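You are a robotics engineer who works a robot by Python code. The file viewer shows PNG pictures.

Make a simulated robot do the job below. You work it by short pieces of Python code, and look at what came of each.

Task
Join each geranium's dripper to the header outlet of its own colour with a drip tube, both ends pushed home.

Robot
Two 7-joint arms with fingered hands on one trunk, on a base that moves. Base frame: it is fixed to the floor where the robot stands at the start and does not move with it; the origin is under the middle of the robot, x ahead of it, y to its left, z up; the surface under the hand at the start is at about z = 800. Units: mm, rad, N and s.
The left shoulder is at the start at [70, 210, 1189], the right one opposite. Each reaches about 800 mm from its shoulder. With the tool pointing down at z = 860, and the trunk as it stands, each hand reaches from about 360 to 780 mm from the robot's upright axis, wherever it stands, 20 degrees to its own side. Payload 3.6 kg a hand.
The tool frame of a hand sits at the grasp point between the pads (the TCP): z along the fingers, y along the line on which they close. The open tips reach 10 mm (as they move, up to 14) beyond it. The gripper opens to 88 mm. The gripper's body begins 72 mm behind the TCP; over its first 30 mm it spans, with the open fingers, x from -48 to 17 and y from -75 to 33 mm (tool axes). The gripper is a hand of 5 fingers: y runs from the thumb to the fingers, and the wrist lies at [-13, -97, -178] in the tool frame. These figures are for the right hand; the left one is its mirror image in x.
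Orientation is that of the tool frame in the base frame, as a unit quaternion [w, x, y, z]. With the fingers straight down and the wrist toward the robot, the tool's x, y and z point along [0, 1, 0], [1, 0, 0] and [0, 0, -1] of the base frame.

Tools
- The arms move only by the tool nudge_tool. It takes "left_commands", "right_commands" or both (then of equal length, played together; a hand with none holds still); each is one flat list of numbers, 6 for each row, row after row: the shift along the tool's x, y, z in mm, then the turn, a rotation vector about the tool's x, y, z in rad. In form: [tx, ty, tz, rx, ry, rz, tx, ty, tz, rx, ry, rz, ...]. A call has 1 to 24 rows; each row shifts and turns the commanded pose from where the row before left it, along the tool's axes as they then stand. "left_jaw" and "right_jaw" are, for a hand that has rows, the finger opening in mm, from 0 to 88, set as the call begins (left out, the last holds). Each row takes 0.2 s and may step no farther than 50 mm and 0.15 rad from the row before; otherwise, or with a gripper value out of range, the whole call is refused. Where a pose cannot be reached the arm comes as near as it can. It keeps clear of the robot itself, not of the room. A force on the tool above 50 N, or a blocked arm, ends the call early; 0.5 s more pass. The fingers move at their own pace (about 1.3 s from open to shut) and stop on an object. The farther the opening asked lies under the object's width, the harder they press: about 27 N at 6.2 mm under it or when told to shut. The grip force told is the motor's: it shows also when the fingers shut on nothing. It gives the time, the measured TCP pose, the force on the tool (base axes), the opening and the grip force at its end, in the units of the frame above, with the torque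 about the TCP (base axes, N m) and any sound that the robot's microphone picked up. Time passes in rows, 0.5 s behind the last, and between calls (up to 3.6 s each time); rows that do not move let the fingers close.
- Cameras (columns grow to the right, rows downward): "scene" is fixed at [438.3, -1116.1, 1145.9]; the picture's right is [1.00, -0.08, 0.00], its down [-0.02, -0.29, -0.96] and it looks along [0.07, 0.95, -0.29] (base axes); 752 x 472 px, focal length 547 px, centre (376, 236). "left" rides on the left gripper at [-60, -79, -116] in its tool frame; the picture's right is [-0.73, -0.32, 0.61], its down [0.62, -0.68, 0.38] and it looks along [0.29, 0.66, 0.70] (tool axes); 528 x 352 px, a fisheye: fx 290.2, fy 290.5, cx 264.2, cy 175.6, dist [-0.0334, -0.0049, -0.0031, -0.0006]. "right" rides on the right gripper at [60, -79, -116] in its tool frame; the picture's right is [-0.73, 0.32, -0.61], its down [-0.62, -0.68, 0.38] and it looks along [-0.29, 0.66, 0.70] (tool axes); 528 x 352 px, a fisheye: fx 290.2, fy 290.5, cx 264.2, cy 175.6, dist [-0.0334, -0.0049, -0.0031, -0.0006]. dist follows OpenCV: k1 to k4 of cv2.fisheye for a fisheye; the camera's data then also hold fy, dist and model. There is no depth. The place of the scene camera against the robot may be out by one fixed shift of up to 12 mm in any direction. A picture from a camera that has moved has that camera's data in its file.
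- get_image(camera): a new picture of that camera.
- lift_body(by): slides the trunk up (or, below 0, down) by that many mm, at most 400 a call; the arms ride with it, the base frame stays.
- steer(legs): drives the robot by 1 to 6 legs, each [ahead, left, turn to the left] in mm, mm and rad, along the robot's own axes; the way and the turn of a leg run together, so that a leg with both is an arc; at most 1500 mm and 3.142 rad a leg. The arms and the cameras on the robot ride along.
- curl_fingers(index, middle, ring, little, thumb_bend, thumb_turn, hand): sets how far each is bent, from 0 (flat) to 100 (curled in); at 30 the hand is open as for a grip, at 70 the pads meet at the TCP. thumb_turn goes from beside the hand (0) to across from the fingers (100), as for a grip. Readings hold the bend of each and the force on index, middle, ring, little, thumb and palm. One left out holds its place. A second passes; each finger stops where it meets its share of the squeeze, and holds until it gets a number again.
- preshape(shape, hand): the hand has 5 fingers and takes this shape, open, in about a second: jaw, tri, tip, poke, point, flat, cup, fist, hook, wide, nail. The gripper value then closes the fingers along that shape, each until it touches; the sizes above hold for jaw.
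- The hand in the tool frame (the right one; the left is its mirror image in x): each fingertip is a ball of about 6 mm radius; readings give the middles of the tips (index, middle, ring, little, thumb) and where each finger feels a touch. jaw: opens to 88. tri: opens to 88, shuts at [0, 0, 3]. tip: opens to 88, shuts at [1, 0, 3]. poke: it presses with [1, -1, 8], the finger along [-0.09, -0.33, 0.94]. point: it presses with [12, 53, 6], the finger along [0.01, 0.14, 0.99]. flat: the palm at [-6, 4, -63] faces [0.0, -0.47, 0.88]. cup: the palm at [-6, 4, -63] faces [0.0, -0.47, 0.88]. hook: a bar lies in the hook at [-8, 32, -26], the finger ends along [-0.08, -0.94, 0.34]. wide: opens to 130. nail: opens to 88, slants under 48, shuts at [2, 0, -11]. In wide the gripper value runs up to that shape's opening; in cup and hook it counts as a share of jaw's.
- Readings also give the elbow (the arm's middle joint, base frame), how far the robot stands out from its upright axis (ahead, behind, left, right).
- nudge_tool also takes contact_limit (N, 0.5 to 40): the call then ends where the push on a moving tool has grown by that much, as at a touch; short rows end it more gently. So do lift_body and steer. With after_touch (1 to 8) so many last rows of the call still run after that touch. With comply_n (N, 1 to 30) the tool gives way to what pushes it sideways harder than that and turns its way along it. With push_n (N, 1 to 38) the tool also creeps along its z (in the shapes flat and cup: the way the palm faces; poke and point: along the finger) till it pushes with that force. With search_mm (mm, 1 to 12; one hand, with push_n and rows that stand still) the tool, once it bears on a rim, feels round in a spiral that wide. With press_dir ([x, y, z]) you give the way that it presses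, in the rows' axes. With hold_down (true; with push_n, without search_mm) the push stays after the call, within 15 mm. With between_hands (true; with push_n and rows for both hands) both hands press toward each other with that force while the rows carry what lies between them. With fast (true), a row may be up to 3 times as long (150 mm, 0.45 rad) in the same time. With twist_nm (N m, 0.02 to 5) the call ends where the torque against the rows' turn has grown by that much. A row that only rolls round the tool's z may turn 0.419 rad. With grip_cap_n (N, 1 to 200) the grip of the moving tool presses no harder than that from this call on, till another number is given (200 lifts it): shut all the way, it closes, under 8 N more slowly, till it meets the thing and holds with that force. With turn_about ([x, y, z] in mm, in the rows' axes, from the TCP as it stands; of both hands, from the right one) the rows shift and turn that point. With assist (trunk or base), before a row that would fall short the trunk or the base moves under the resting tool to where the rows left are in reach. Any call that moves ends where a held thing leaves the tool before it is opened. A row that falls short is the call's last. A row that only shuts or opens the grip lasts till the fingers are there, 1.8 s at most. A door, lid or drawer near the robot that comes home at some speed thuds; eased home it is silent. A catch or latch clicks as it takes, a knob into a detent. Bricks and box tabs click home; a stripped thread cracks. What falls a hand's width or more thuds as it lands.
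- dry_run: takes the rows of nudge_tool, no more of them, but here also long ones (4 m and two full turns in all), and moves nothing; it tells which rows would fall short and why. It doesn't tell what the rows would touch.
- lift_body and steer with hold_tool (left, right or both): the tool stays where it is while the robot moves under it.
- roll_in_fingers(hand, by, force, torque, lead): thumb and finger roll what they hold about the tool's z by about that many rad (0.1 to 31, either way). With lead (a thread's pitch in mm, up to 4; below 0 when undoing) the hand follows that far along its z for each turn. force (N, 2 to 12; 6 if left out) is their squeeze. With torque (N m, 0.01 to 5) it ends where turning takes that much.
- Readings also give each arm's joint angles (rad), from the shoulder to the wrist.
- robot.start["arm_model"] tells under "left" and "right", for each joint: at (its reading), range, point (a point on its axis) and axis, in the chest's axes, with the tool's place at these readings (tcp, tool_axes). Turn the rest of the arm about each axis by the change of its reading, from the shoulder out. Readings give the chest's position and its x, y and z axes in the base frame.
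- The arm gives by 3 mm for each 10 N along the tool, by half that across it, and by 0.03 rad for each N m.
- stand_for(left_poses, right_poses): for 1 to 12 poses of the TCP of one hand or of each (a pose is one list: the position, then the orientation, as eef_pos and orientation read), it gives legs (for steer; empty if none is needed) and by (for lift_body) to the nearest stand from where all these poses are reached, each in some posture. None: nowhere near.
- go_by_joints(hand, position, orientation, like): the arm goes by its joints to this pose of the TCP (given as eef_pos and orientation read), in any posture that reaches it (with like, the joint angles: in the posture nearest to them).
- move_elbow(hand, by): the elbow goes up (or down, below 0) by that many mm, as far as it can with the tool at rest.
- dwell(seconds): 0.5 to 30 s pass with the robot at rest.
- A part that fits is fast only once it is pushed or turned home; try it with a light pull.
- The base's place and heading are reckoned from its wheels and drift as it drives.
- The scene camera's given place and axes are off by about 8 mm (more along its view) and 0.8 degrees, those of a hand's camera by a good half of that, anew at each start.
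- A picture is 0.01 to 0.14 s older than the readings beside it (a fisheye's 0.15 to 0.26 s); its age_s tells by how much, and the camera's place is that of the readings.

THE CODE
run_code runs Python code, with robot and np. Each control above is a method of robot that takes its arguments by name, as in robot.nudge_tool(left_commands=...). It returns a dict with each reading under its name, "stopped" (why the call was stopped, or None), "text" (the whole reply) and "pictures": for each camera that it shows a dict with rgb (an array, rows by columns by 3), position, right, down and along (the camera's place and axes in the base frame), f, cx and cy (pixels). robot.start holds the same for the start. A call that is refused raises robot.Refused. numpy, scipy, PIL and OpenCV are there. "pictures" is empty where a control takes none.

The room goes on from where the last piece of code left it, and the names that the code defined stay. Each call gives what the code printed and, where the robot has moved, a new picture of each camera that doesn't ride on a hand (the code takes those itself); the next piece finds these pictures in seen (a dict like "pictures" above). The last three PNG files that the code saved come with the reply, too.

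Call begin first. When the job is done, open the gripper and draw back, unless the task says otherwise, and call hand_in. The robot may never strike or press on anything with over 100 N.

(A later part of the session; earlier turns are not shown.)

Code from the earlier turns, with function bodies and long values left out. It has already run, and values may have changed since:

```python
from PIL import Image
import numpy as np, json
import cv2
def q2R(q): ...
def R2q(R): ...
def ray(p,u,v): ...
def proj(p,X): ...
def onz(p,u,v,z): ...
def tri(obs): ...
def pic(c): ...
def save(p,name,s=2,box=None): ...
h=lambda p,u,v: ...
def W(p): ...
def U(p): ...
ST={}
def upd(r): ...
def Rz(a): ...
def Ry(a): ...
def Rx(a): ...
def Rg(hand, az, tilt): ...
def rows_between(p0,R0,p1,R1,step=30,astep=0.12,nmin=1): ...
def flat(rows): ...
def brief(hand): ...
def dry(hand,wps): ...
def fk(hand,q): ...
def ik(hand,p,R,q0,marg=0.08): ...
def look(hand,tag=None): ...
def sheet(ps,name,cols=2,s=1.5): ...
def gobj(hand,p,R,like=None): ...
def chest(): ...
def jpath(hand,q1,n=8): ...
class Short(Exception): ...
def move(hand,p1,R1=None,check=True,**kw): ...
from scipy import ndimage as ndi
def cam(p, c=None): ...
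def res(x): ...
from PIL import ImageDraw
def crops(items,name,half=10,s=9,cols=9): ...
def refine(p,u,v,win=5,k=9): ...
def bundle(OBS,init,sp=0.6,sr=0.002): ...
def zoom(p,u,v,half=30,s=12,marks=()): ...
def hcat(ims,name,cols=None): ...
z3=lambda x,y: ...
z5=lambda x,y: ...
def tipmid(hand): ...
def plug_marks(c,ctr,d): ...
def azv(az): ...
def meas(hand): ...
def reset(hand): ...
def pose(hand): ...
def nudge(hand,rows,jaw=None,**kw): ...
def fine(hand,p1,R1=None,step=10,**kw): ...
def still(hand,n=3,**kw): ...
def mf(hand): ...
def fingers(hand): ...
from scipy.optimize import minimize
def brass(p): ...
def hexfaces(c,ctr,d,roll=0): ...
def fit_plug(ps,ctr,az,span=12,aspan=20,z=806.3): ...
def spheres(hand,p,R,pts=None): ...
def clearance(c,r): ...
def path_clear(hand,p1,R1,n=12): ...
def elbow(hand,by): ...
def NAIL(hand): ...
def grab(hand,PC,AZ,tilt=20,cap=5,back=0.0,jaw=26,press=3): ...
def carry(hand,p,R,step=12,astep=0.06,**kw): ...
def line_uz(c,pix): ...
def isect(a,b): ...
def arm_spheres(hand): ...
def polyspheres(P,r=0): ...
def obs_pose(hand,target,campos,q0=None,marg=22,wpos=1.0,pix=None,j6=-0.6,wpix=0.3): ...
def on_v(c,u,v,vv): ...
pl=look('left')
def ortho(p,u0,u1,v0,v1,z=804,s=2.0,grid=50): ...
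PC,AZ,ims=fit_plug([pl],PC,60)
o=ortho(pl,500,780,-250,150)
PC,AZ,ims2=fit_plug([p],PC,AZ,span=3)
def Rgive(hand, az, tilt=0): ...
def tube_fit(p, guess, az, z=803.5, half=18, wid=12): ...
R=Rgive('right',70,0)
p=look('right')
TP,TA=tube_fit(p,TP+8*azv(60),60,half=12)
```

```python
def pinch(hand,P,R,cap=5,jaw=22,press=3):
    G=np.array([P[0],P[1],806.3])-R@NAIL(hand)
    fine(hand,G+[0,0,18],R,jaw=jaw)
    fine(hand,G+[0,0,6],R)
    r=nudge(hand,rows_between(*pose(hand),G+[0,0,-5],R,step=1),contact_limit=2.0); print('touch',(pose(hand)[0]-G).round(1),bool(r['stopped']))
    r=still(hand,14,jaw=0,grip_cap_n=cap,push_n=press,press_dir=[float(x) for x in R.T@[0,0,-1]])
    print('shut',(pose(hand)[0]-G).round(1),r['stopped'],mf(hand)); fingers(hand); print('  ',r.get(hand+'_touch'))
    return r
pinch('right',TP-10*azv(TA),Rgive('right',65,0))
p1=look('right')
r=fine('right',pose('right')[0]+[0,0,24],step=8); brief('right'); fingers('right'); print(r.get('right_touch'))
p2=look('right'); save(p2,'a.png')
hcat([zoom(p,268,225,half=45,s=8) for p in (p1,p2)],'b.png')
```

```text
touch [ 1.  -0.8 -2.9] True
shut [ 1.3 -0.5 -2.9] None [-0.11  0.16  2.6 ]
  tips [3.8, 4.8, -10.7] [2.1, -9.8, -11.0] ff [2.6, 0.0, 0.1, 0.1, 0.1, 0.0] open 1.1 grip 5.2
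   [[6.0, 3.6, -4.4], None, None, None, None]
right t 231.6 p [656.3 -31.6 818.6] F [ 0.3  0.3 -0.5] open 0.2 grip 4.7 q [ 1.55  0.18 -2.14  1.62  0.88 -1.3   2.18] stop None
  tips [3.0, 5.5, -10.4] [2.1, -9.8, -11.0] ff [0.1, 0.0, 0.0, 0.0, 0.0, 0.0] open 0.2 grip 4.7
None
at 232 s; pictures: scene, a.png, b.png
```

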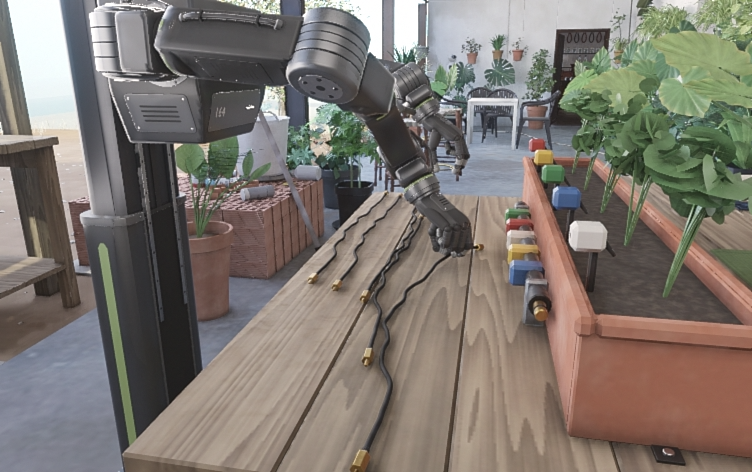

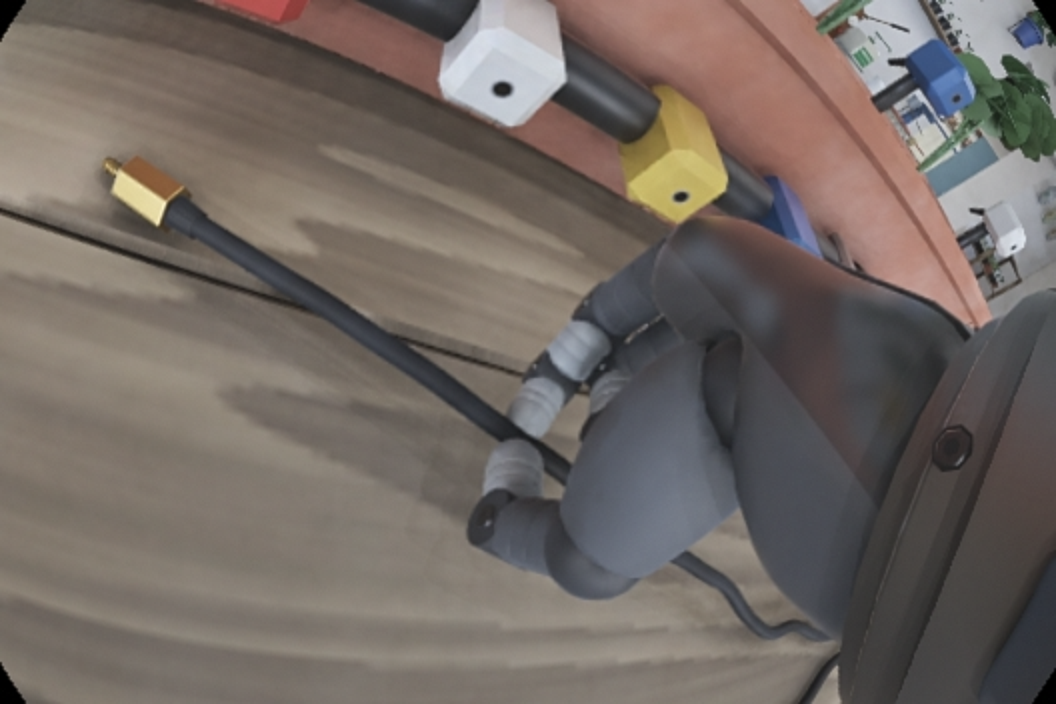

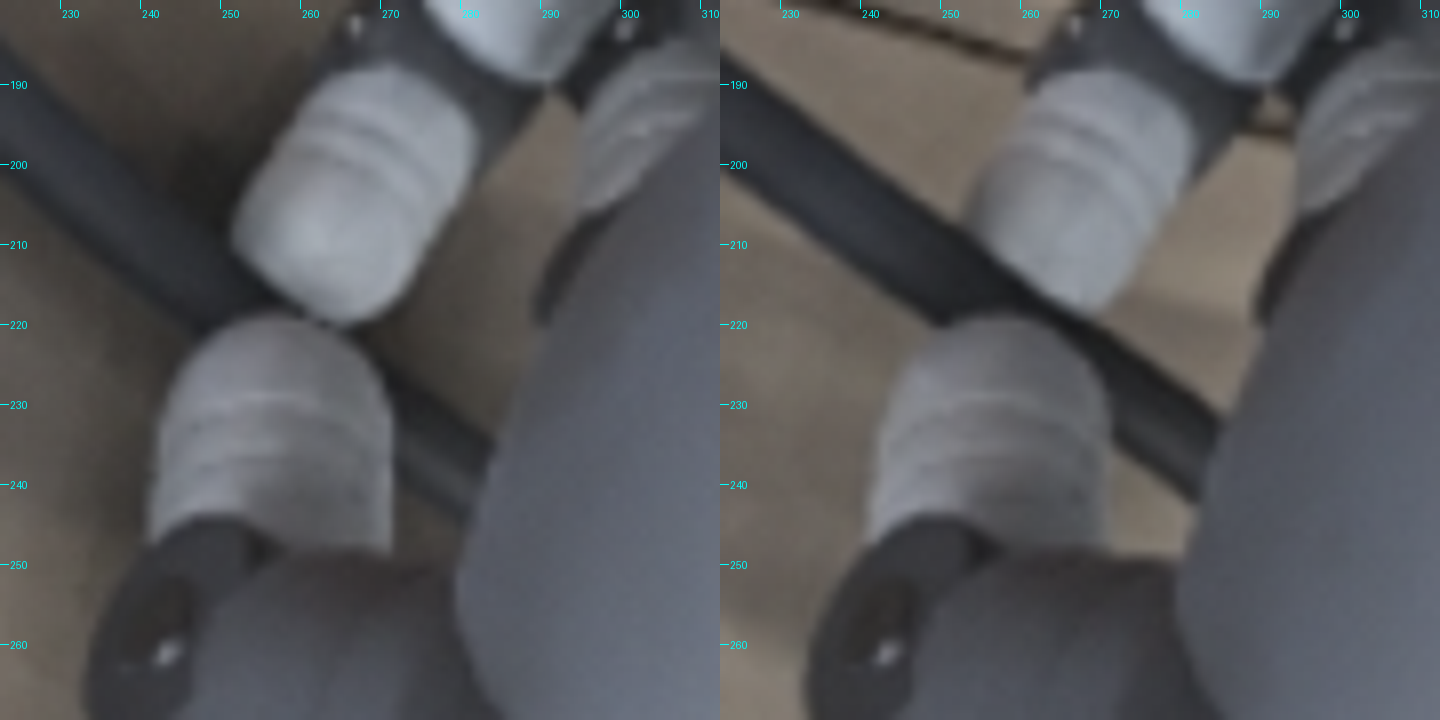

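```python
r=carry('right',[640,-35,845],Rgive('right',75,0))
r=carry('right',[625,-35,860],Rgive('right',85,10))
move('left',[625,170,890],Rg('left',85,0)); still('left',4)
pl=look('left'); pr=look('right'); sheet([pl,pr],'a.png',1,2)
```

```text
right t 232.8 p [639.6 -35.2 844.8] F [-0.2 -0.6 -0.7] open 0.1 grip 5.1 q [ 1.63  0.25 -2.16  1.78  0.84 -1.24  2.09] stop None
   err 0.5 mm 0.2 deg
  tips [3.0, 5.5, -10.4] [2.1, -9.8, -11.0] ff [0.0, 0.0, 0.0, 0.0, 0.1, 0.0] open 0.1 grip 5.1
right t 234.3 p [624.3 -35.4 859.7] F [-0.2 -0.4 -1.3] open 0.1 grip 5.0 q [ 1.65  0.43 -2.15  1.96  0.64 -1.06  2.08] stop None
   err 0.9 mm 0.1 deg
  tips [3.0, 5.5, -10.4] [2.1, -9.8, -11.0] ff [0.1, 0.0, 0.0, 0.0, 0.0, 0.0] open 0.1 grip 5.0
left t 236.5 p [625.  169.4 890.1] F [ 0.8 -0.4 -0.4] open 26.6 grip 0.0 q [ 1.2   0.96 -1.52  2.11  0.64 -1.19  1.23] stop None
   err 0.6 mm 0.2 deg
at 237 s; pictures: scene, a.png
```

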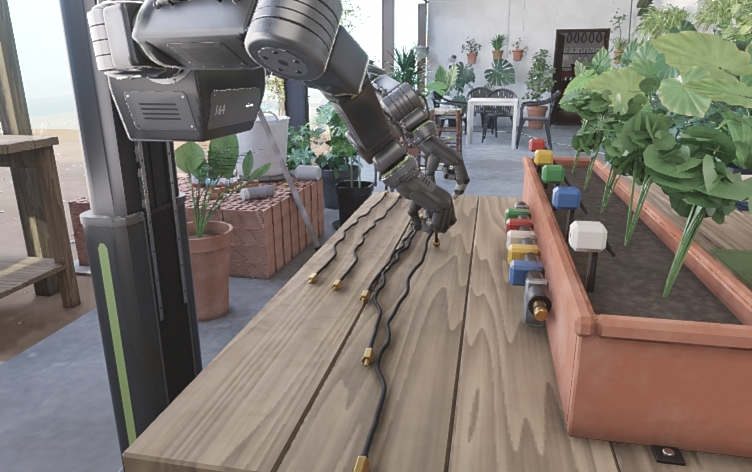

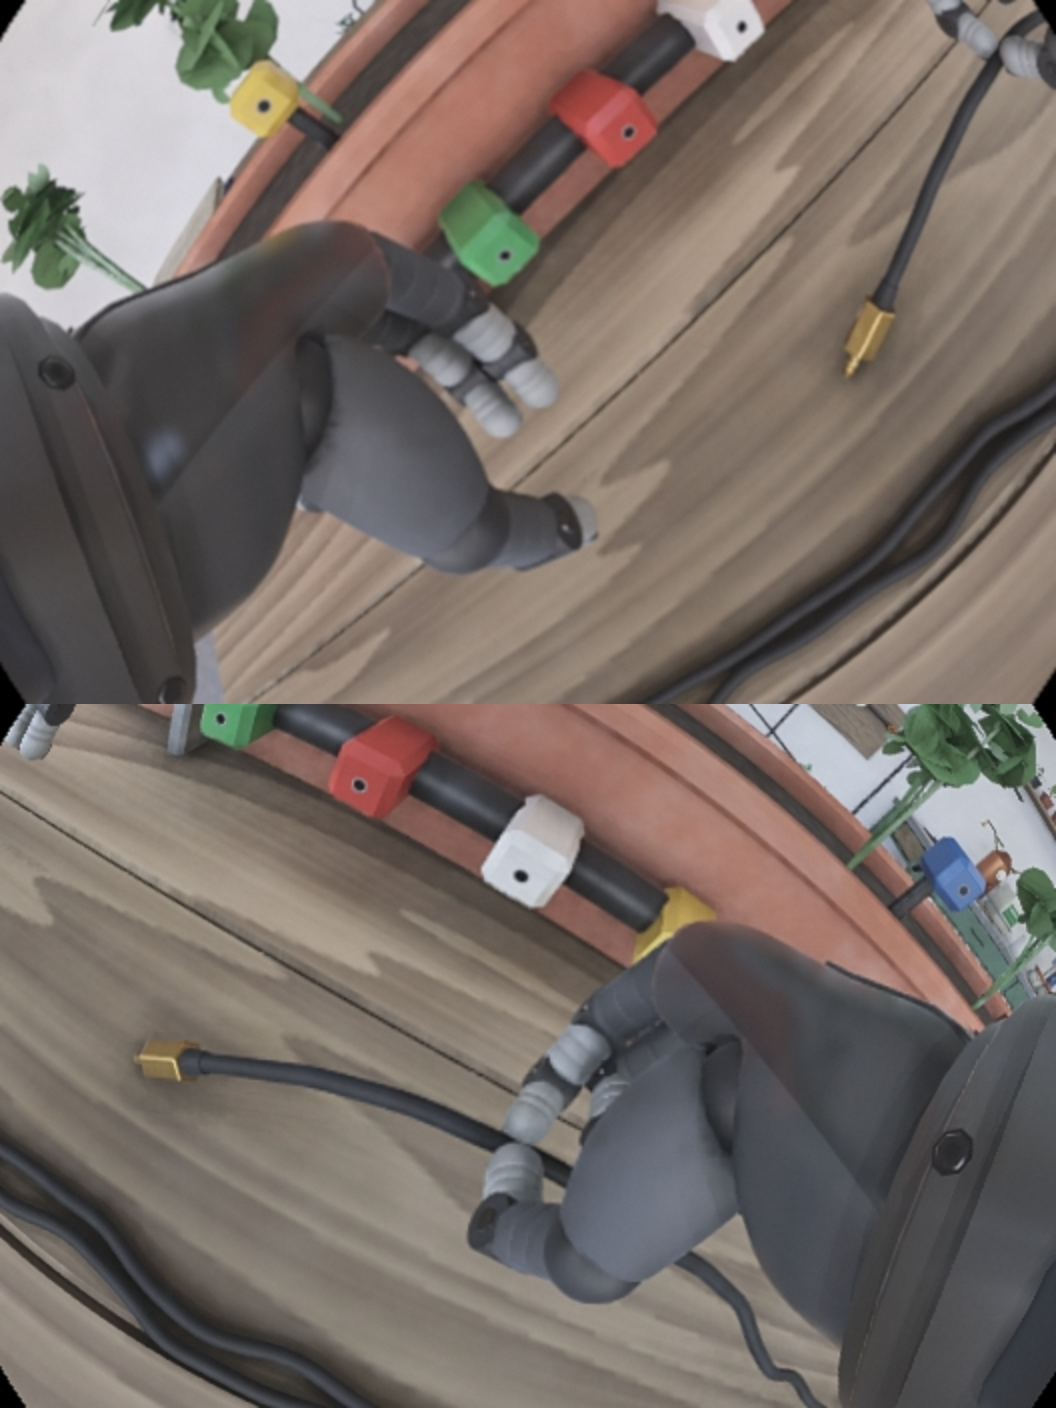

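```python
def brass3(p):
    hsv=cv2.cvtColor(p['rgb'],cv2.COLOR_RGB2HSV).astype(float); S_=hsv[...,1]/255; H_=hsv[...,0]*2
    b=brass(p); grey=(S_<0.13)|((H_>150)&(H_<300)&(S_<0.3))
    b[grey&(b<0)]=-0.1; return b
def dvec(az,el): a,e=np.radians([az,el]); return np.array([np.cos(a)*np.cos(e),np.sin(a)*np.cos(e),np.sin(e)])
def angs(d): return np.degrees(np.arctan2(d[1],d[0])),np.degrees(np.arcsin(d[2]/np.linalg.norm(d)))
def ringpts(d,r,n,roll=0):
    a=np.cross([0,0,1],d); a/=np.linalg.norm(a); b=np.cross(d,a); t=np.radians(np.arange(n)*360/n+roll); return r*(np.cos(t)[:,None]*a+np.sin(t)[:,None]*b)
def marks3(c,ctr,d,roll=0):
    rg=ringpts(d,6.93,6,roll); rg=np.vstack([rg,rg[:1]])
    return [proj(c,ctr+rg+10*d),proj(c,ctr+rg-10*d),proj(c,np.array([ctr-20*d,ctr+21.5*d])),proj(c,ctr+21.5*d),proj(c,ctr-20*d)]
def fit3d(ps,ctr,d,prior=None,quiet=False):
    data=[]; S_=4; half=50
    for p in ps:
        c=cam(p); u,v=proj(c,ctr); B=np.pad(brass3(p),200,constant_values=0); x0,y0=int(u)-half,int(v)-half
        data.append((c,x0,y0,cv2.resize(B[y0+200:y0+200+2*half,x0+200:x0+200+2*half].astype(np.float32),None,fx=S_,fy=S_,interpolation=cv2.INTER_LINEAR)))
    def cost(x):
        t=0; dd=dvec(x[3],x[4]); C=x[:3]; rg=ringpts(dd,6.93,6,x[5]); rb=ringpts(dd,2.0,8)
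        for k,(c,x0,y0,B) in enumerate(data):
            m=np.zeros(B.shape,np.uint8); sh=x[6:8]*(1 if k==0 else -1) if len(data)==2 else 0
            for V in (np.vstack([C+rg+10*dd,C+rg-10*dd]),np.vstack([C+rb+10*dd,C+rb+21*dd])):
                P=((proj(c,V)+sh-[x0,y0]+.5)*S_-.5)*16; cv2.fillConvexPoly(m,cv2.convexHull(P.round().astype(np.int32)),1,shift=4)
            t-=B[m>0].sum()/S_**2
        return t+2*(x[6:]**2).sum()+(prior(C,dd) if prior else 0)
    best=None; x=np.r_[ctr,angs(d),0,0,0]
    for it,ro in enumerate((0,20,40,None,None)):
        x1=(x if best is None else best.x).copy()
        if ro is not None: x1[5]=ro
        s=minimize(cost,x1,method='Nelder-Mead',options=dict(initial_simplex=np.vstack([x1,x1+np.diag([2,2,2,6,6,12,.5,.5])*(1 if it%2 else -1)]),xatol=0.05,fatol=0.1,maxfev=700))
        if best is None or s.fun<best.fun: best=s
    x=best.x; C=x[:3]; dd=dvec(x[3],x[4]); print('plug3d',C.round(1),'az %.1f el %.1f roll %.0f'%(x[3],x[4],x[5]%60),'shift',x[6:].round(1),'score %.0f'%-best.fun)
    return C,dd,x[5]%60,[zoom(p,*proj(cam(p),C),half=36,s=9,marks=marks3(cam(p),C,dd,x[5])) for p in ps]
cl_,cr_=cam(pl),cam(pr)
A,e=tri([h(cl_,849,377),h(cr_,135,1058-704)]); B,e2=tri([h(cl_,889,285),h(cr_,208,1062-704)]); print(A,e,B,e2)
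d=(A-B)/np.linalg.norm(A-B)
C,d,ro,ims=fit3d([pl,pr],A-21.5*d,d); hcat(ims,'a.png')
```

```text
[618.384  83.139 801.742] [0.102 0.102] [622.335  52.681 824.438] [0.006 0.006]
plug3d [622.7  69.9 809.5] az 42.3 el -63.9 roll 29 shift [ 2.1 -1.2] score 272
at 237 s; pictures: a.png
```

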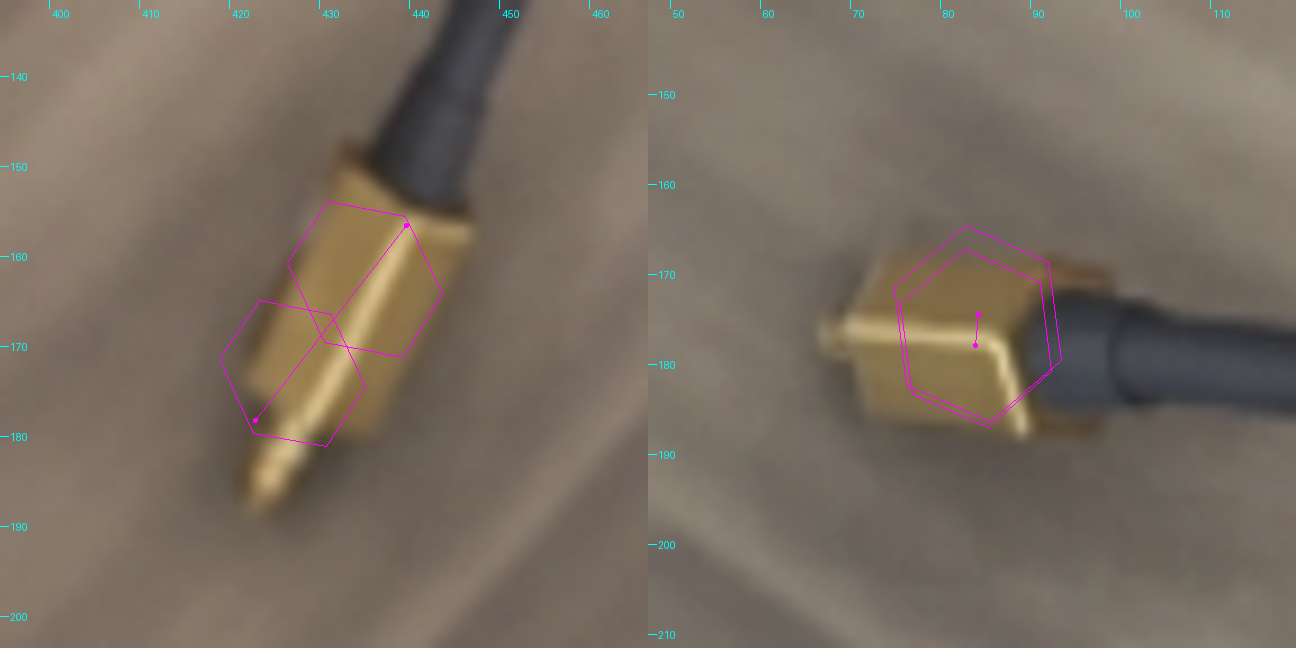

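```python
def showscore(p,u,v):
    q=dict(rgb=np.repeat(((brass3(p)+1)*127).astype(np.uint8)[...,None],3,2)); return zoom(q,u,v,half=36,s=6)
hcat([showscore(pl,433,168),showscore(pr,84,176)],'a.png')
for p,(u,v) in ((pl,(431,163)),(pl,(440,167)),(pl,(415,160)),(pr,(78,171)),(pr,(78,182)),(pr,(78,160))):
    print(p['rgb'][v,u],cv2.cvtColor(p['rgb'],cv2.COLOR_RGB2HSV)[v,u]*[2,1/255,1/255])
```

```text
[150 122  76] [38.     0.494  0.588]
[138 113  75] [36.     0.455  0.541]
[116 101  91] [24.     0.216  0.455]
[127 105  71] [36.     0.439  0.498]
[133 114  76] [40.     0.427  0.522]
[116 106  97] [28.     0.165  0.455]
at 237 s; pictures: a.png
```

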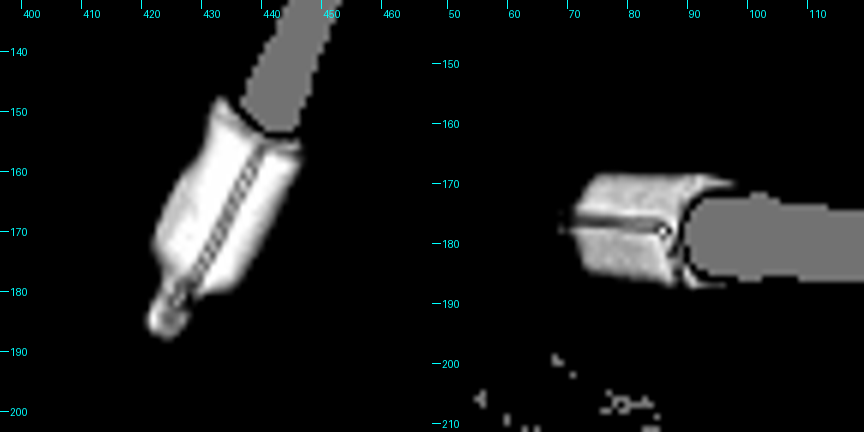

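```python
def brass3(p):
    f=p['rgb'].astype(float); R_,G_,B_=f[...,0],f[...,1],f[...,2]; V_=f.max(2)+1
    y=(G_-B_)/V_; thr=np.where(V_>215,0.11,0.185)
    b=np.clip((y-thr)/0.06,-1,1); b[(G_>R_*1.02)&(b>0)]=-1
    grey=(np.abs(R_-B_)/V_<0.1)|(B_>R_); b[grey]=-0.05
    return b
def brass(p):
    return brass3(p)
d0=(A-B)/np.linalg.norm(A-B)
C,d,ro,ims=fit3d([pl,pr],A-20*d0,d0); hcat(ims,'a.png'); print(A-20*d0,angs(d0))
```

```text
plug3d [620.9  68.5 812.3] az 81.9 el -50.0 roll 48 shift [ 0.5 -0.5] score 747
[620.453  67.188 813.628] (np.float64(97.38958233164031), np.float64(-36.46365440604155))
at 237 s; pictures: a.png
```

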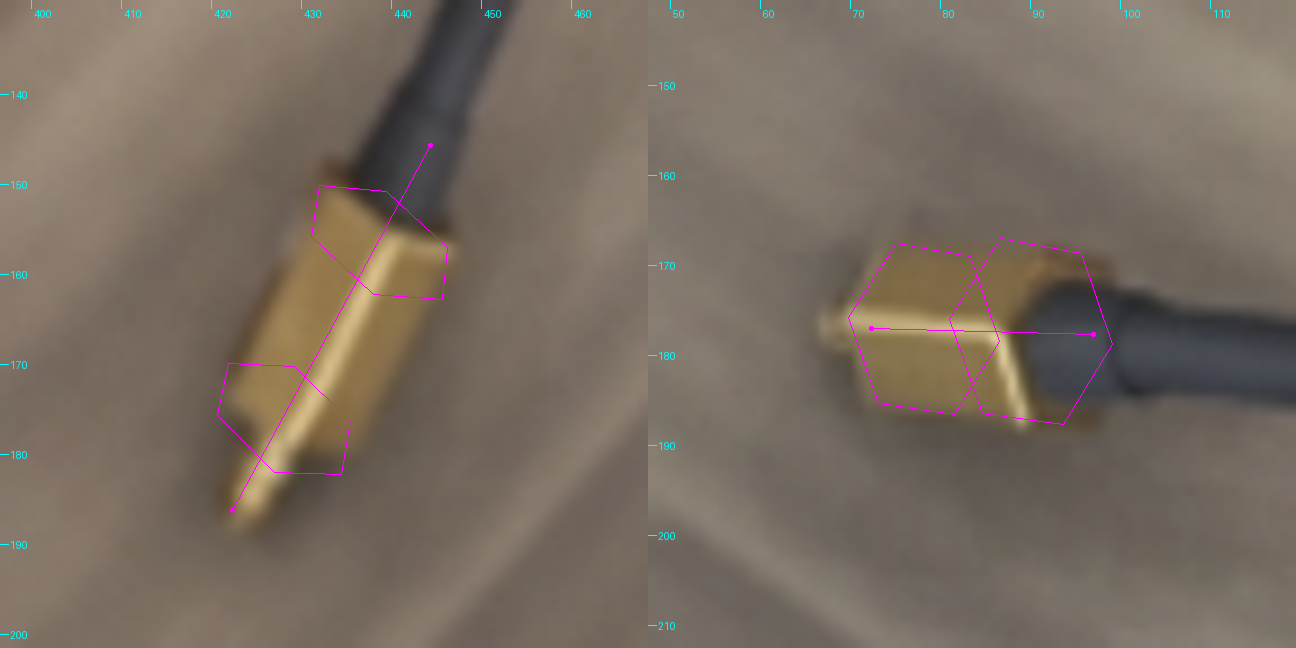

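```python
C=A-20.5*d0; az,el=angs(d0)
def TRI(hand,fwd=5.5,z=2.5): return np.array([fwd if hand=='left' else -fwd,0,z])
R=Rg('left',az,el); G=C-R@TRI('left'); print(G,az,el,R[:,0],d0)
print(path_clear('left',G-35*R[:,2],R),path_clear('left',G,R))
move('left',G-60*R[:,2],R,jaw=28); fine('left',G-22*R[:,2],R); still('left'); brief('left')
pl=look('left'); pr=look('right'); sheet([pl,pr],'a.png',1,2)
hcat([zoom(p,*proj(cam(p),C),half=40,s=8,marks=marks3(cam(p),C,d0,30)) for p in (pl,pr)],'b.png')
```

```text
[620.883  63.876 819.205] 97.38958233164031 -36.46365440604155 [-0.103  0.798 -0.594] [-0.103  0.798 -0.594]
(22, 33) (-6, 22)
left t 239.3 p [614.8 100.  868.4] F [ 0.  -0.4  0.7] open 26.6 grip 0.0 q [ 0.9   0.99 -1.38  2.11  0.4  -0.76  1.8 ] stop None
   err 1.9 mm 0.3 deg
left t 241.3 p [619.3  76.5 836.7] F [0.1 0.1 0.9] open 26.6 grip 0.0 q [ 0.83  0.88 -1.38  2.01  0.31 -0.76  1.83] stop None
at 241 s; pictures: scene, a.png, b.png
```

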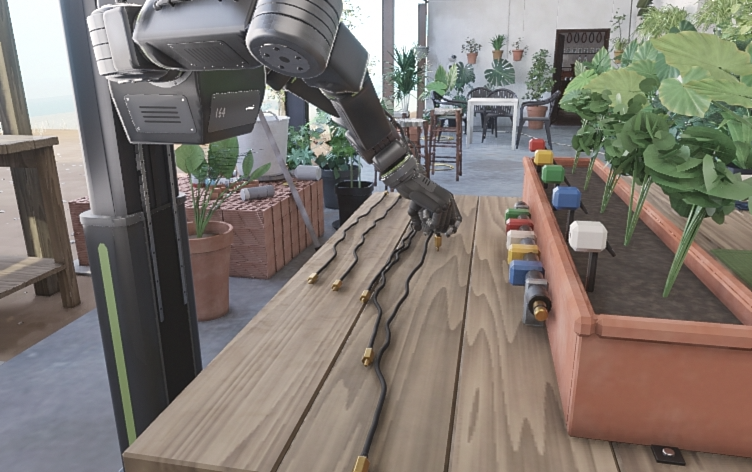

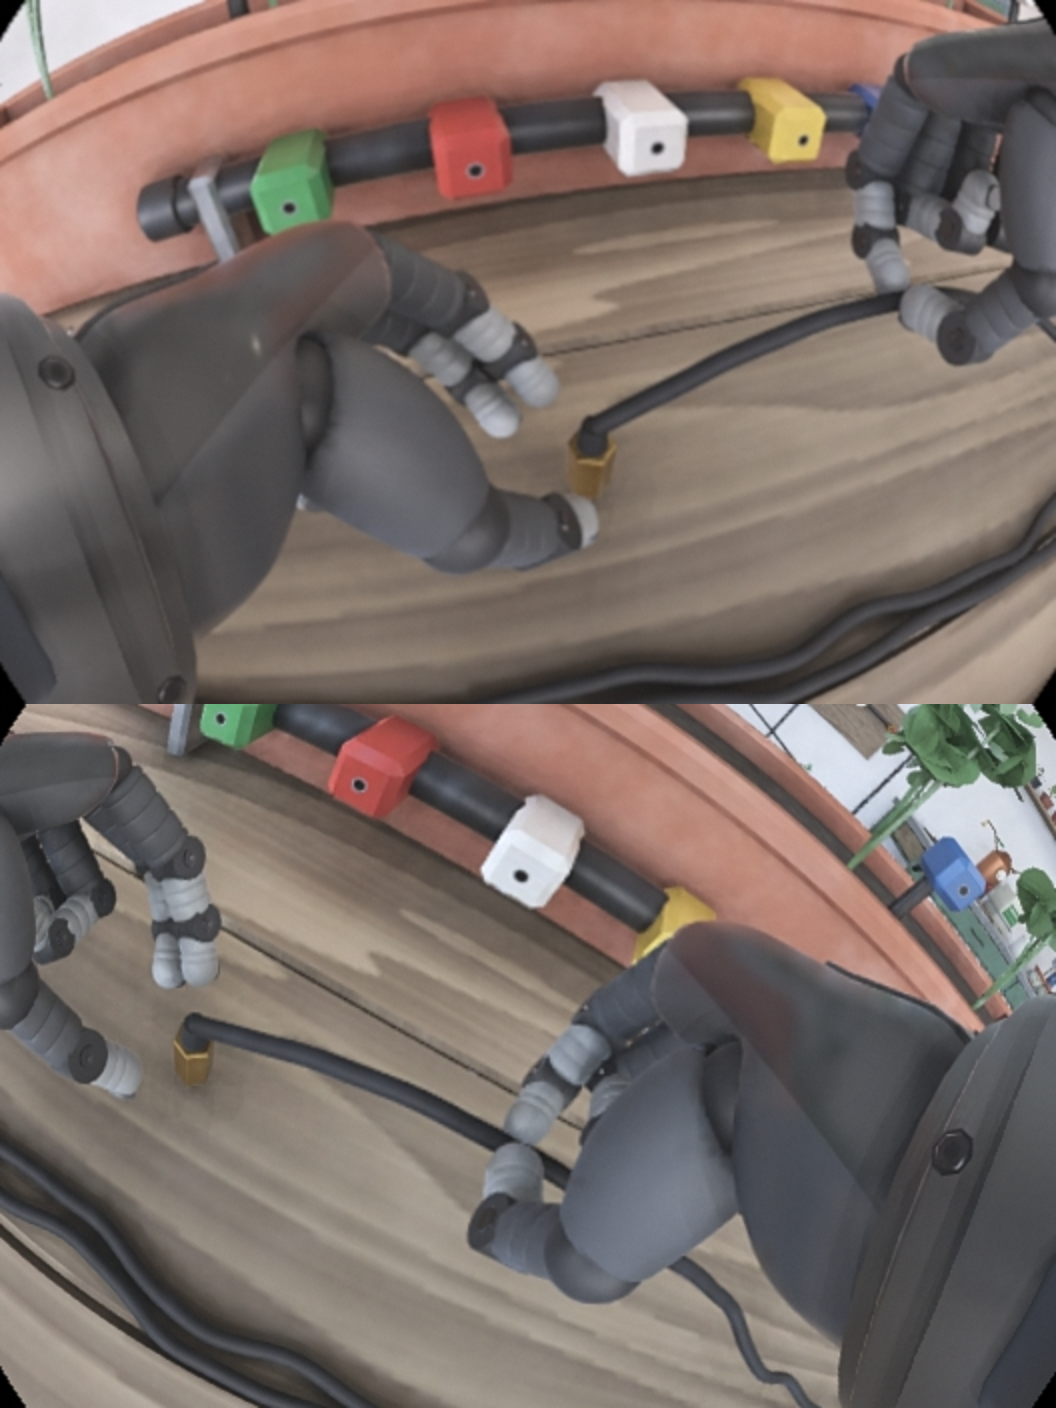

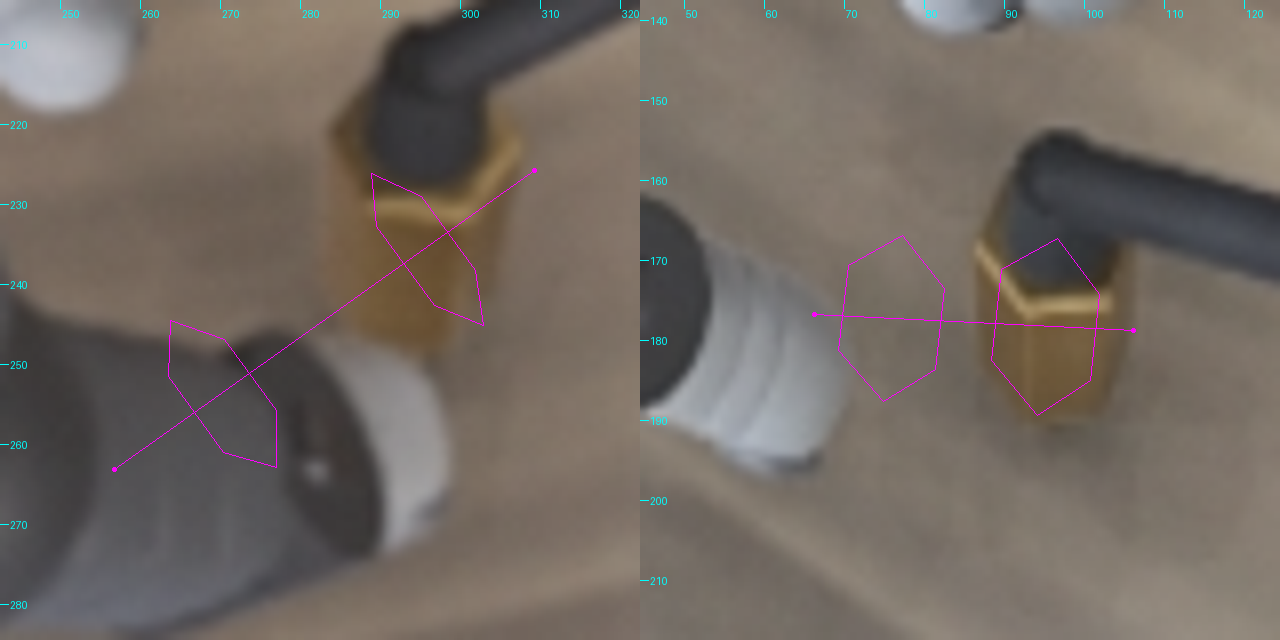

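```python
fine('left',G-55*R[:,2],R)
print(tri([(cam(pl),296,212),(cam(pr),97,160)]))
P=pose('right')[0]
fine('right',P+[0,-8,-8],step=3); fine('right',P+[0,-35,-20],step=3); upd(robot.dwell(seconds=4)); brief('right')
pl=look('left'); pr=look('right'); sheet([pl,pr],'a.png',1,2)
C=np.array([622,45,815.])
hcat([zoom(p,*proj(cam(p),C),half=45,s=8) for p in (pl,pr)],'b.png')
```

```text
(array([623.77,  58.7 , 839.53]), array([0.578, 0.578]))
right t 250.6 p [624.5 -70.  839.7] F [0.4 0.6 0.1] open 0.1 grip 4.5 q [ 1.64  0.52 -2.2   1.98  0.57 -1.    2.08] stop None
at 251 s; pictures: scene, a.png, b.png
```

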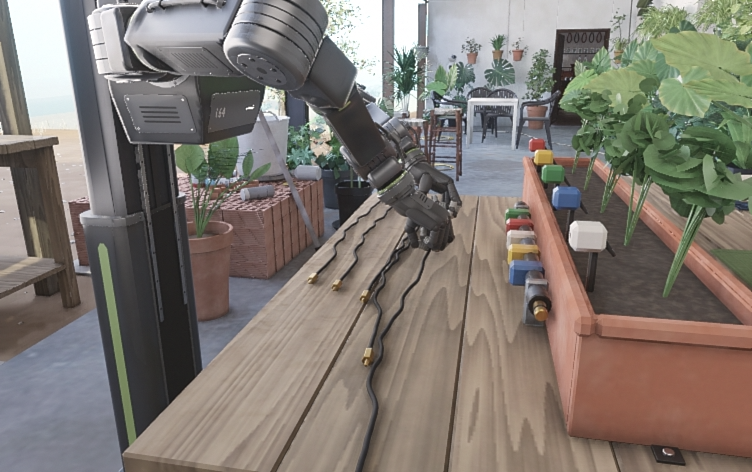

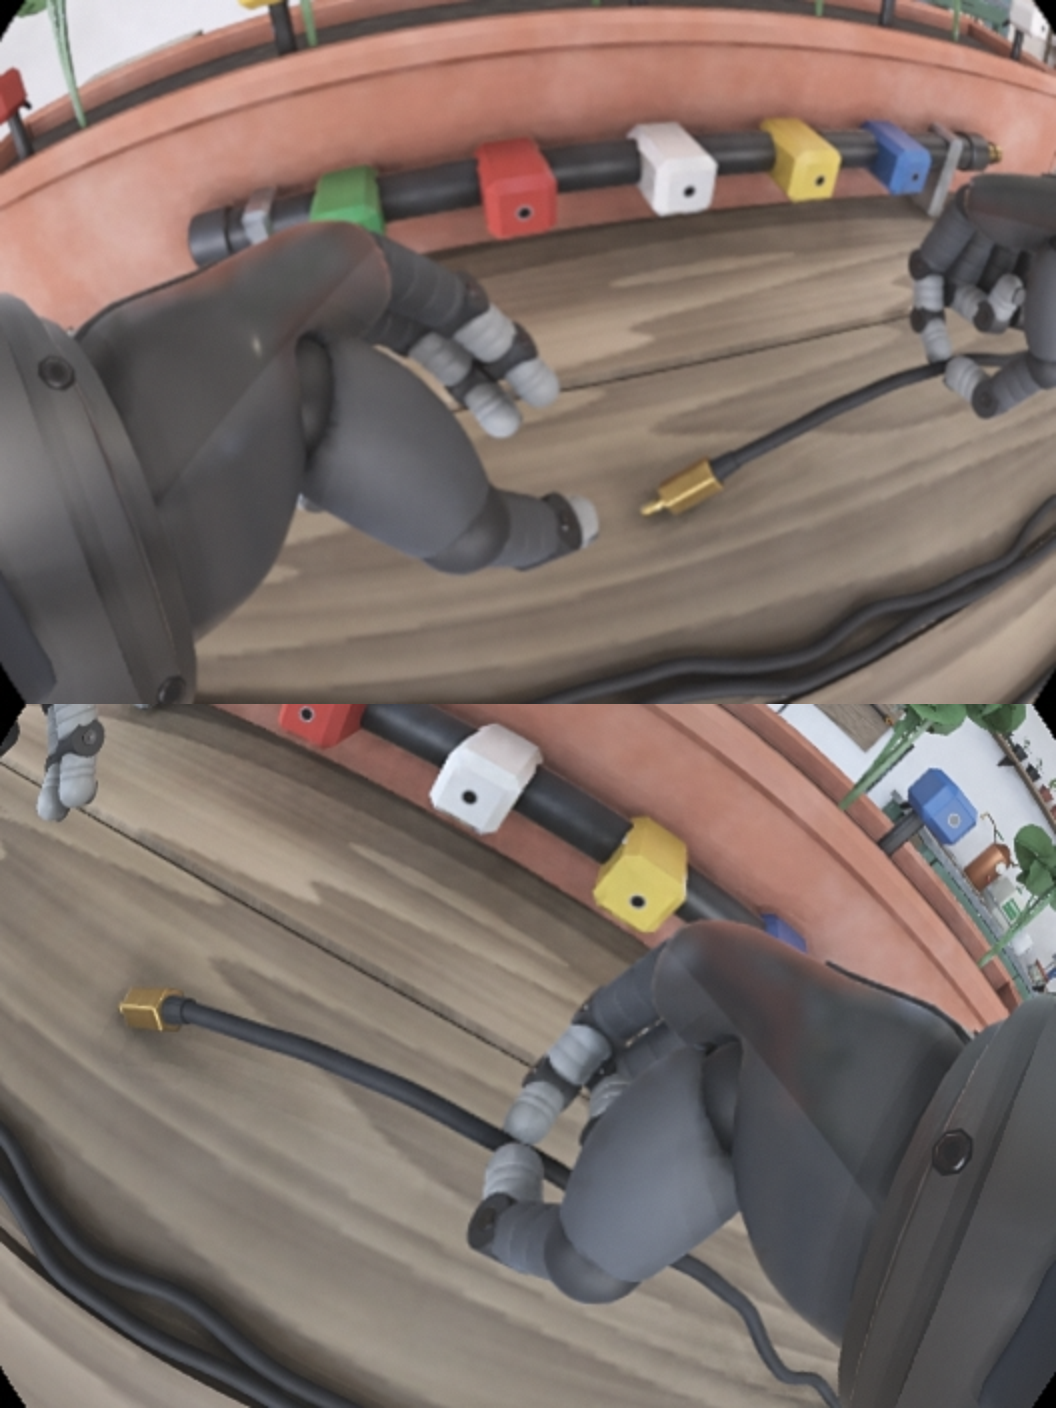

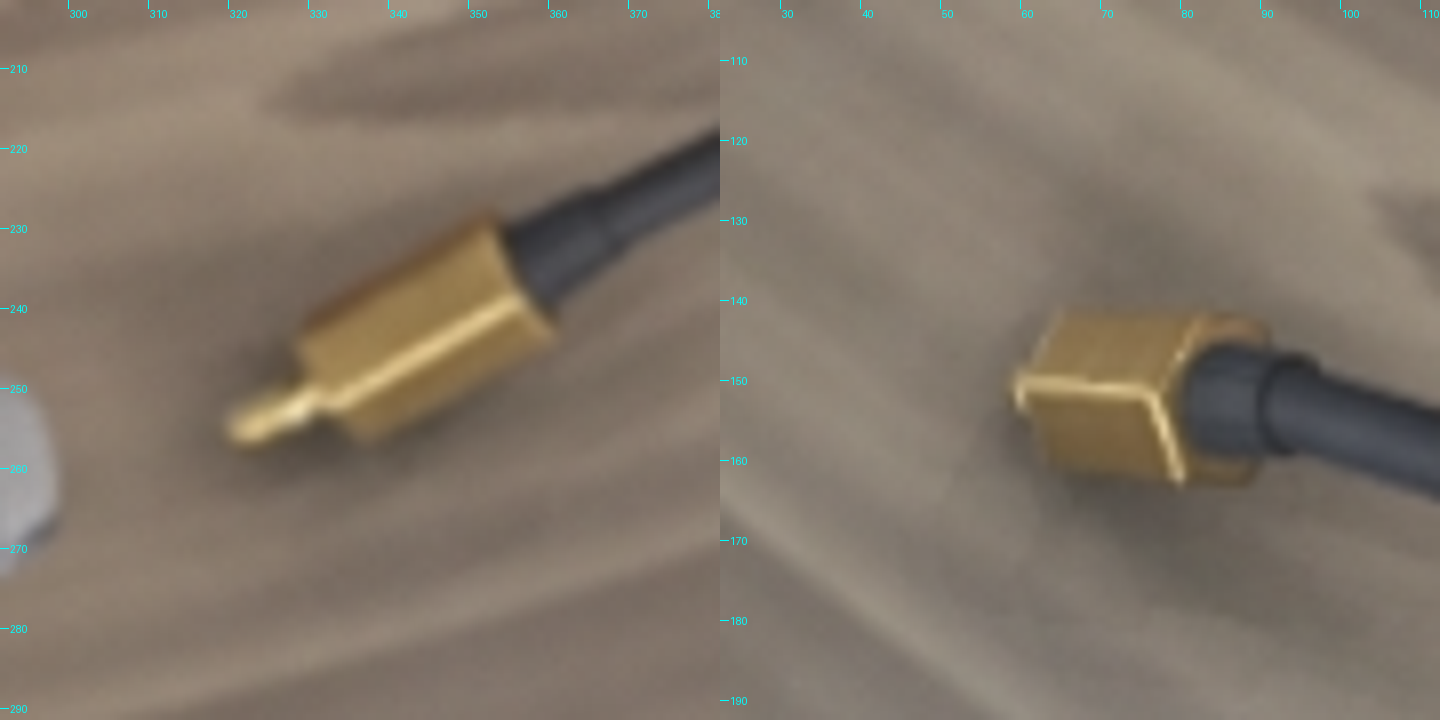

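```python
def plug2(pa,pb,ta,tb,ba,bb):
    A,e=tri([(cam(pa),*ta),(cam(pb),*tb)]); B,e2=tri([(cam(pa),*ba),(cam(pb),*bb)]); d=(A-B)/np.linalg.norm(A-B)
    C=(A-21*d+B+18.5*d)/2
    print('tip',A.round(1),e[0].round(1),'boot',B.round(1),e2[0].round(1),'len %.1f'%np.linalg.norm(A-B),'C',C.round(1),'az/el',np.round(angs(d),1)); return C,d
C,d0=plug2(pl,pr,(320.5,255.5),(59,151),(366,228.5),(91.5,153))
az,el=angs(d0); R=Rg('left',az,el); G=C-R@TRI('left')
fine('left',G-25*R[:,2],R,jaw=28); r=fine('left',G,R,step=3,contact_limit=3); brief('left')
p1=look('left'); p1r=look('right')
r=still('left',10,jaw=0,grip_cap_n=12); brief('left'); fingers('left'); print(r['left_fingertips'],r.get('left_touch'))
pl=look('left'); pr=look('right')
hcat([zoom(p,*proj(cam(p),C),half=45,s=7,marks=[proj(cam(p),C+21*d0),proj(cam(p),C-18.5*d0)]) for p in (p1,p1r,pl,pr)],'b.png',2)
```

```text
tip [623.6  55.3 802.5] 0.7 boot [622.7  25.  827.8] 1.0 len 39.5 C [623.1  39.2 815.9] az/el [ 88.3 -39.8]
left t 254.5 p [622.8  36.1 821. ] F [ 0.5  0.4 -0.6] open 26.6 grip 0.0 q [ 0.86  0.79 -1.44  1.88  0.4  -0.57  1.69] stop None
left t 257.3 p [622.8  36.1 821. ] F [-0.7 -0.5  1.2] open 4.3 grip 11.9 q [ 0.86  0.79 -1.44  1.87  0.4  -0.57  1.69] stop None
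  tips [-6.8, 8.1, 3.0] [-0.1, -10.5, 3.5] ff [5.0, 6.4, 0.0, 0.1, 12.3, 0.0] open 4.3 grip 11.9
[[-6.8, 8.1, 3.0], [7.7, 7.9, 3.6], [20.8, -4.8, -54.1], [30.8, -6.1, -57.9], [-0.1, -10.5, 3.5]] [[-7.1, 4.3, 3.8], [6.6, 5.6, 2.9], None, None, [0.6, -5.7, 3.0]]
at 257 s; pictures: scene, b.png
```

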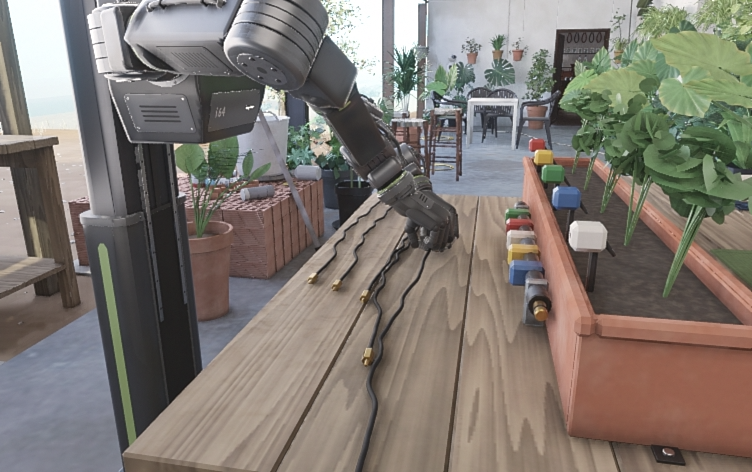

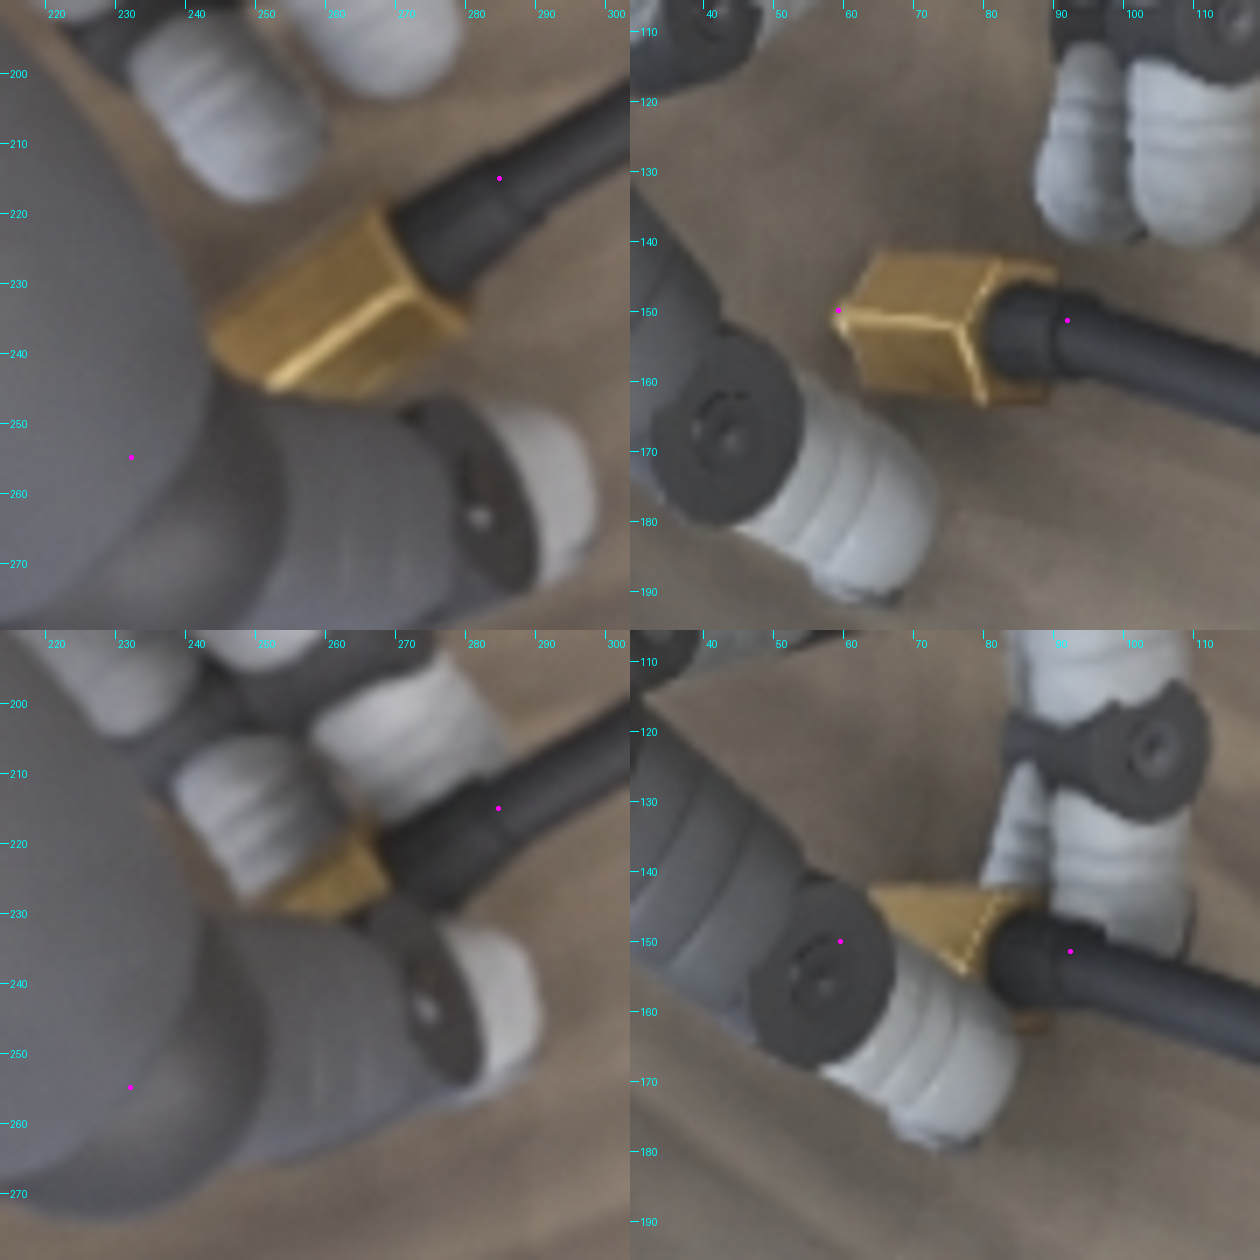

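```python
fine('left',pose('left')[0]+[0,0,10],step=4); fingers('left')
still('right',6,jaw=36,grip_cap_n=200)
move('right',pose('right')[0]+[0,-20,70]); move('right',[630,-230,960],Rg('right',-45,10))
fingers('left'); print(ST['left_finger forces'])
r=carry('left',[640,60,850],Rg('left',70,-10))
if not r['stopped']: r=carry('left',[690,-7,852],Rg('left',0,0))
still('left'); print(ST['left_fingertips'],ST.get('left_touch'),U(ST['left_elbow']))
pl=look('left'); save(pl,'a.png')
```

```text
tips [-6.8, 8.1, 3.0] [-0.1, -10.5, 3.5] ff [5.4, 6.4, 0.1, 0.0, 12.3, 0.0] open 4.4 grip 12.2
right t 261.4 p [624.6 -89.8 909.4] F [-0.3 -0.8 -0.2] open 37.4 grip 0.2 q [ 1.82  0.62 -2.19  2.09  0.73 -1.    1.98] stop None
   err 0.4 mm 0.0 deg
right t 264.3 p [ 630.1 -231.8  959.4] F [-1.1 -0.   0.4] open 37.4 grip 0.0 q [ 1.96  1.13 -2.17  2.06  1.29 -0.66  0.21] stop None
   err 1.9 mm 0.1 deg
  tips [-6.8, 8.1, 3.0] [-0.1, -10.5, 3.5] ff [5.3, 6.4, 0.0, 0.0, 12.2, 0.1] open 4.4 grip 12.3
[5.3, 6.4, 0.0, 0.0, 12.2, 0.1]
left t 266.8 p [639.1  58.2 850.2] F [-1.1 -2.9 -1. ] open 4.9 grip 11.7 q [ 1.27  0.72 -1.7   1.88  0.73 -0.86  1.18] stop None
   err 2.0 mm 0.1 deg
  tips [-7.6, 7.6, 3.3] [-1.1, -10.2, 2.7] ff [5.6, 6.2, 0.0, 0.1, 11.6, 0.0] open 4.9 grip 11.7
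left t 272.4 p [691.3  -4.4 852. ] F [ 1.2 -0.3  1. ] open 4.9 grip 12.2 q [ 1.32  0.34 -1.62  1.15  1.93 -0.92 -0.97] stop None
   err 2.9 mm 0.2 deg
  tips [-7.5, 8.0, 3.1] [-1.1, -10.2, 2.7] ff [5.4, 6.3, 0.0, 0.1, 12.2, 0.0] open 4.9 grip 12.2
[[-7.5, 8.0, 3.1], [7.7, 7.9, 3.6], [20.8, -4.8, -54.1], [30.8, -6.1, -57.9], [-1.1, -10.2, 2.7]] [[-7.5, 3.7, 3.5], [6.0, 6.1, 3.8], None, None, [-0.2, -5.9, 2.9]] [ 490.453  284.364 1098.1  ]
at 273 s; pictures: scene, a.png
```

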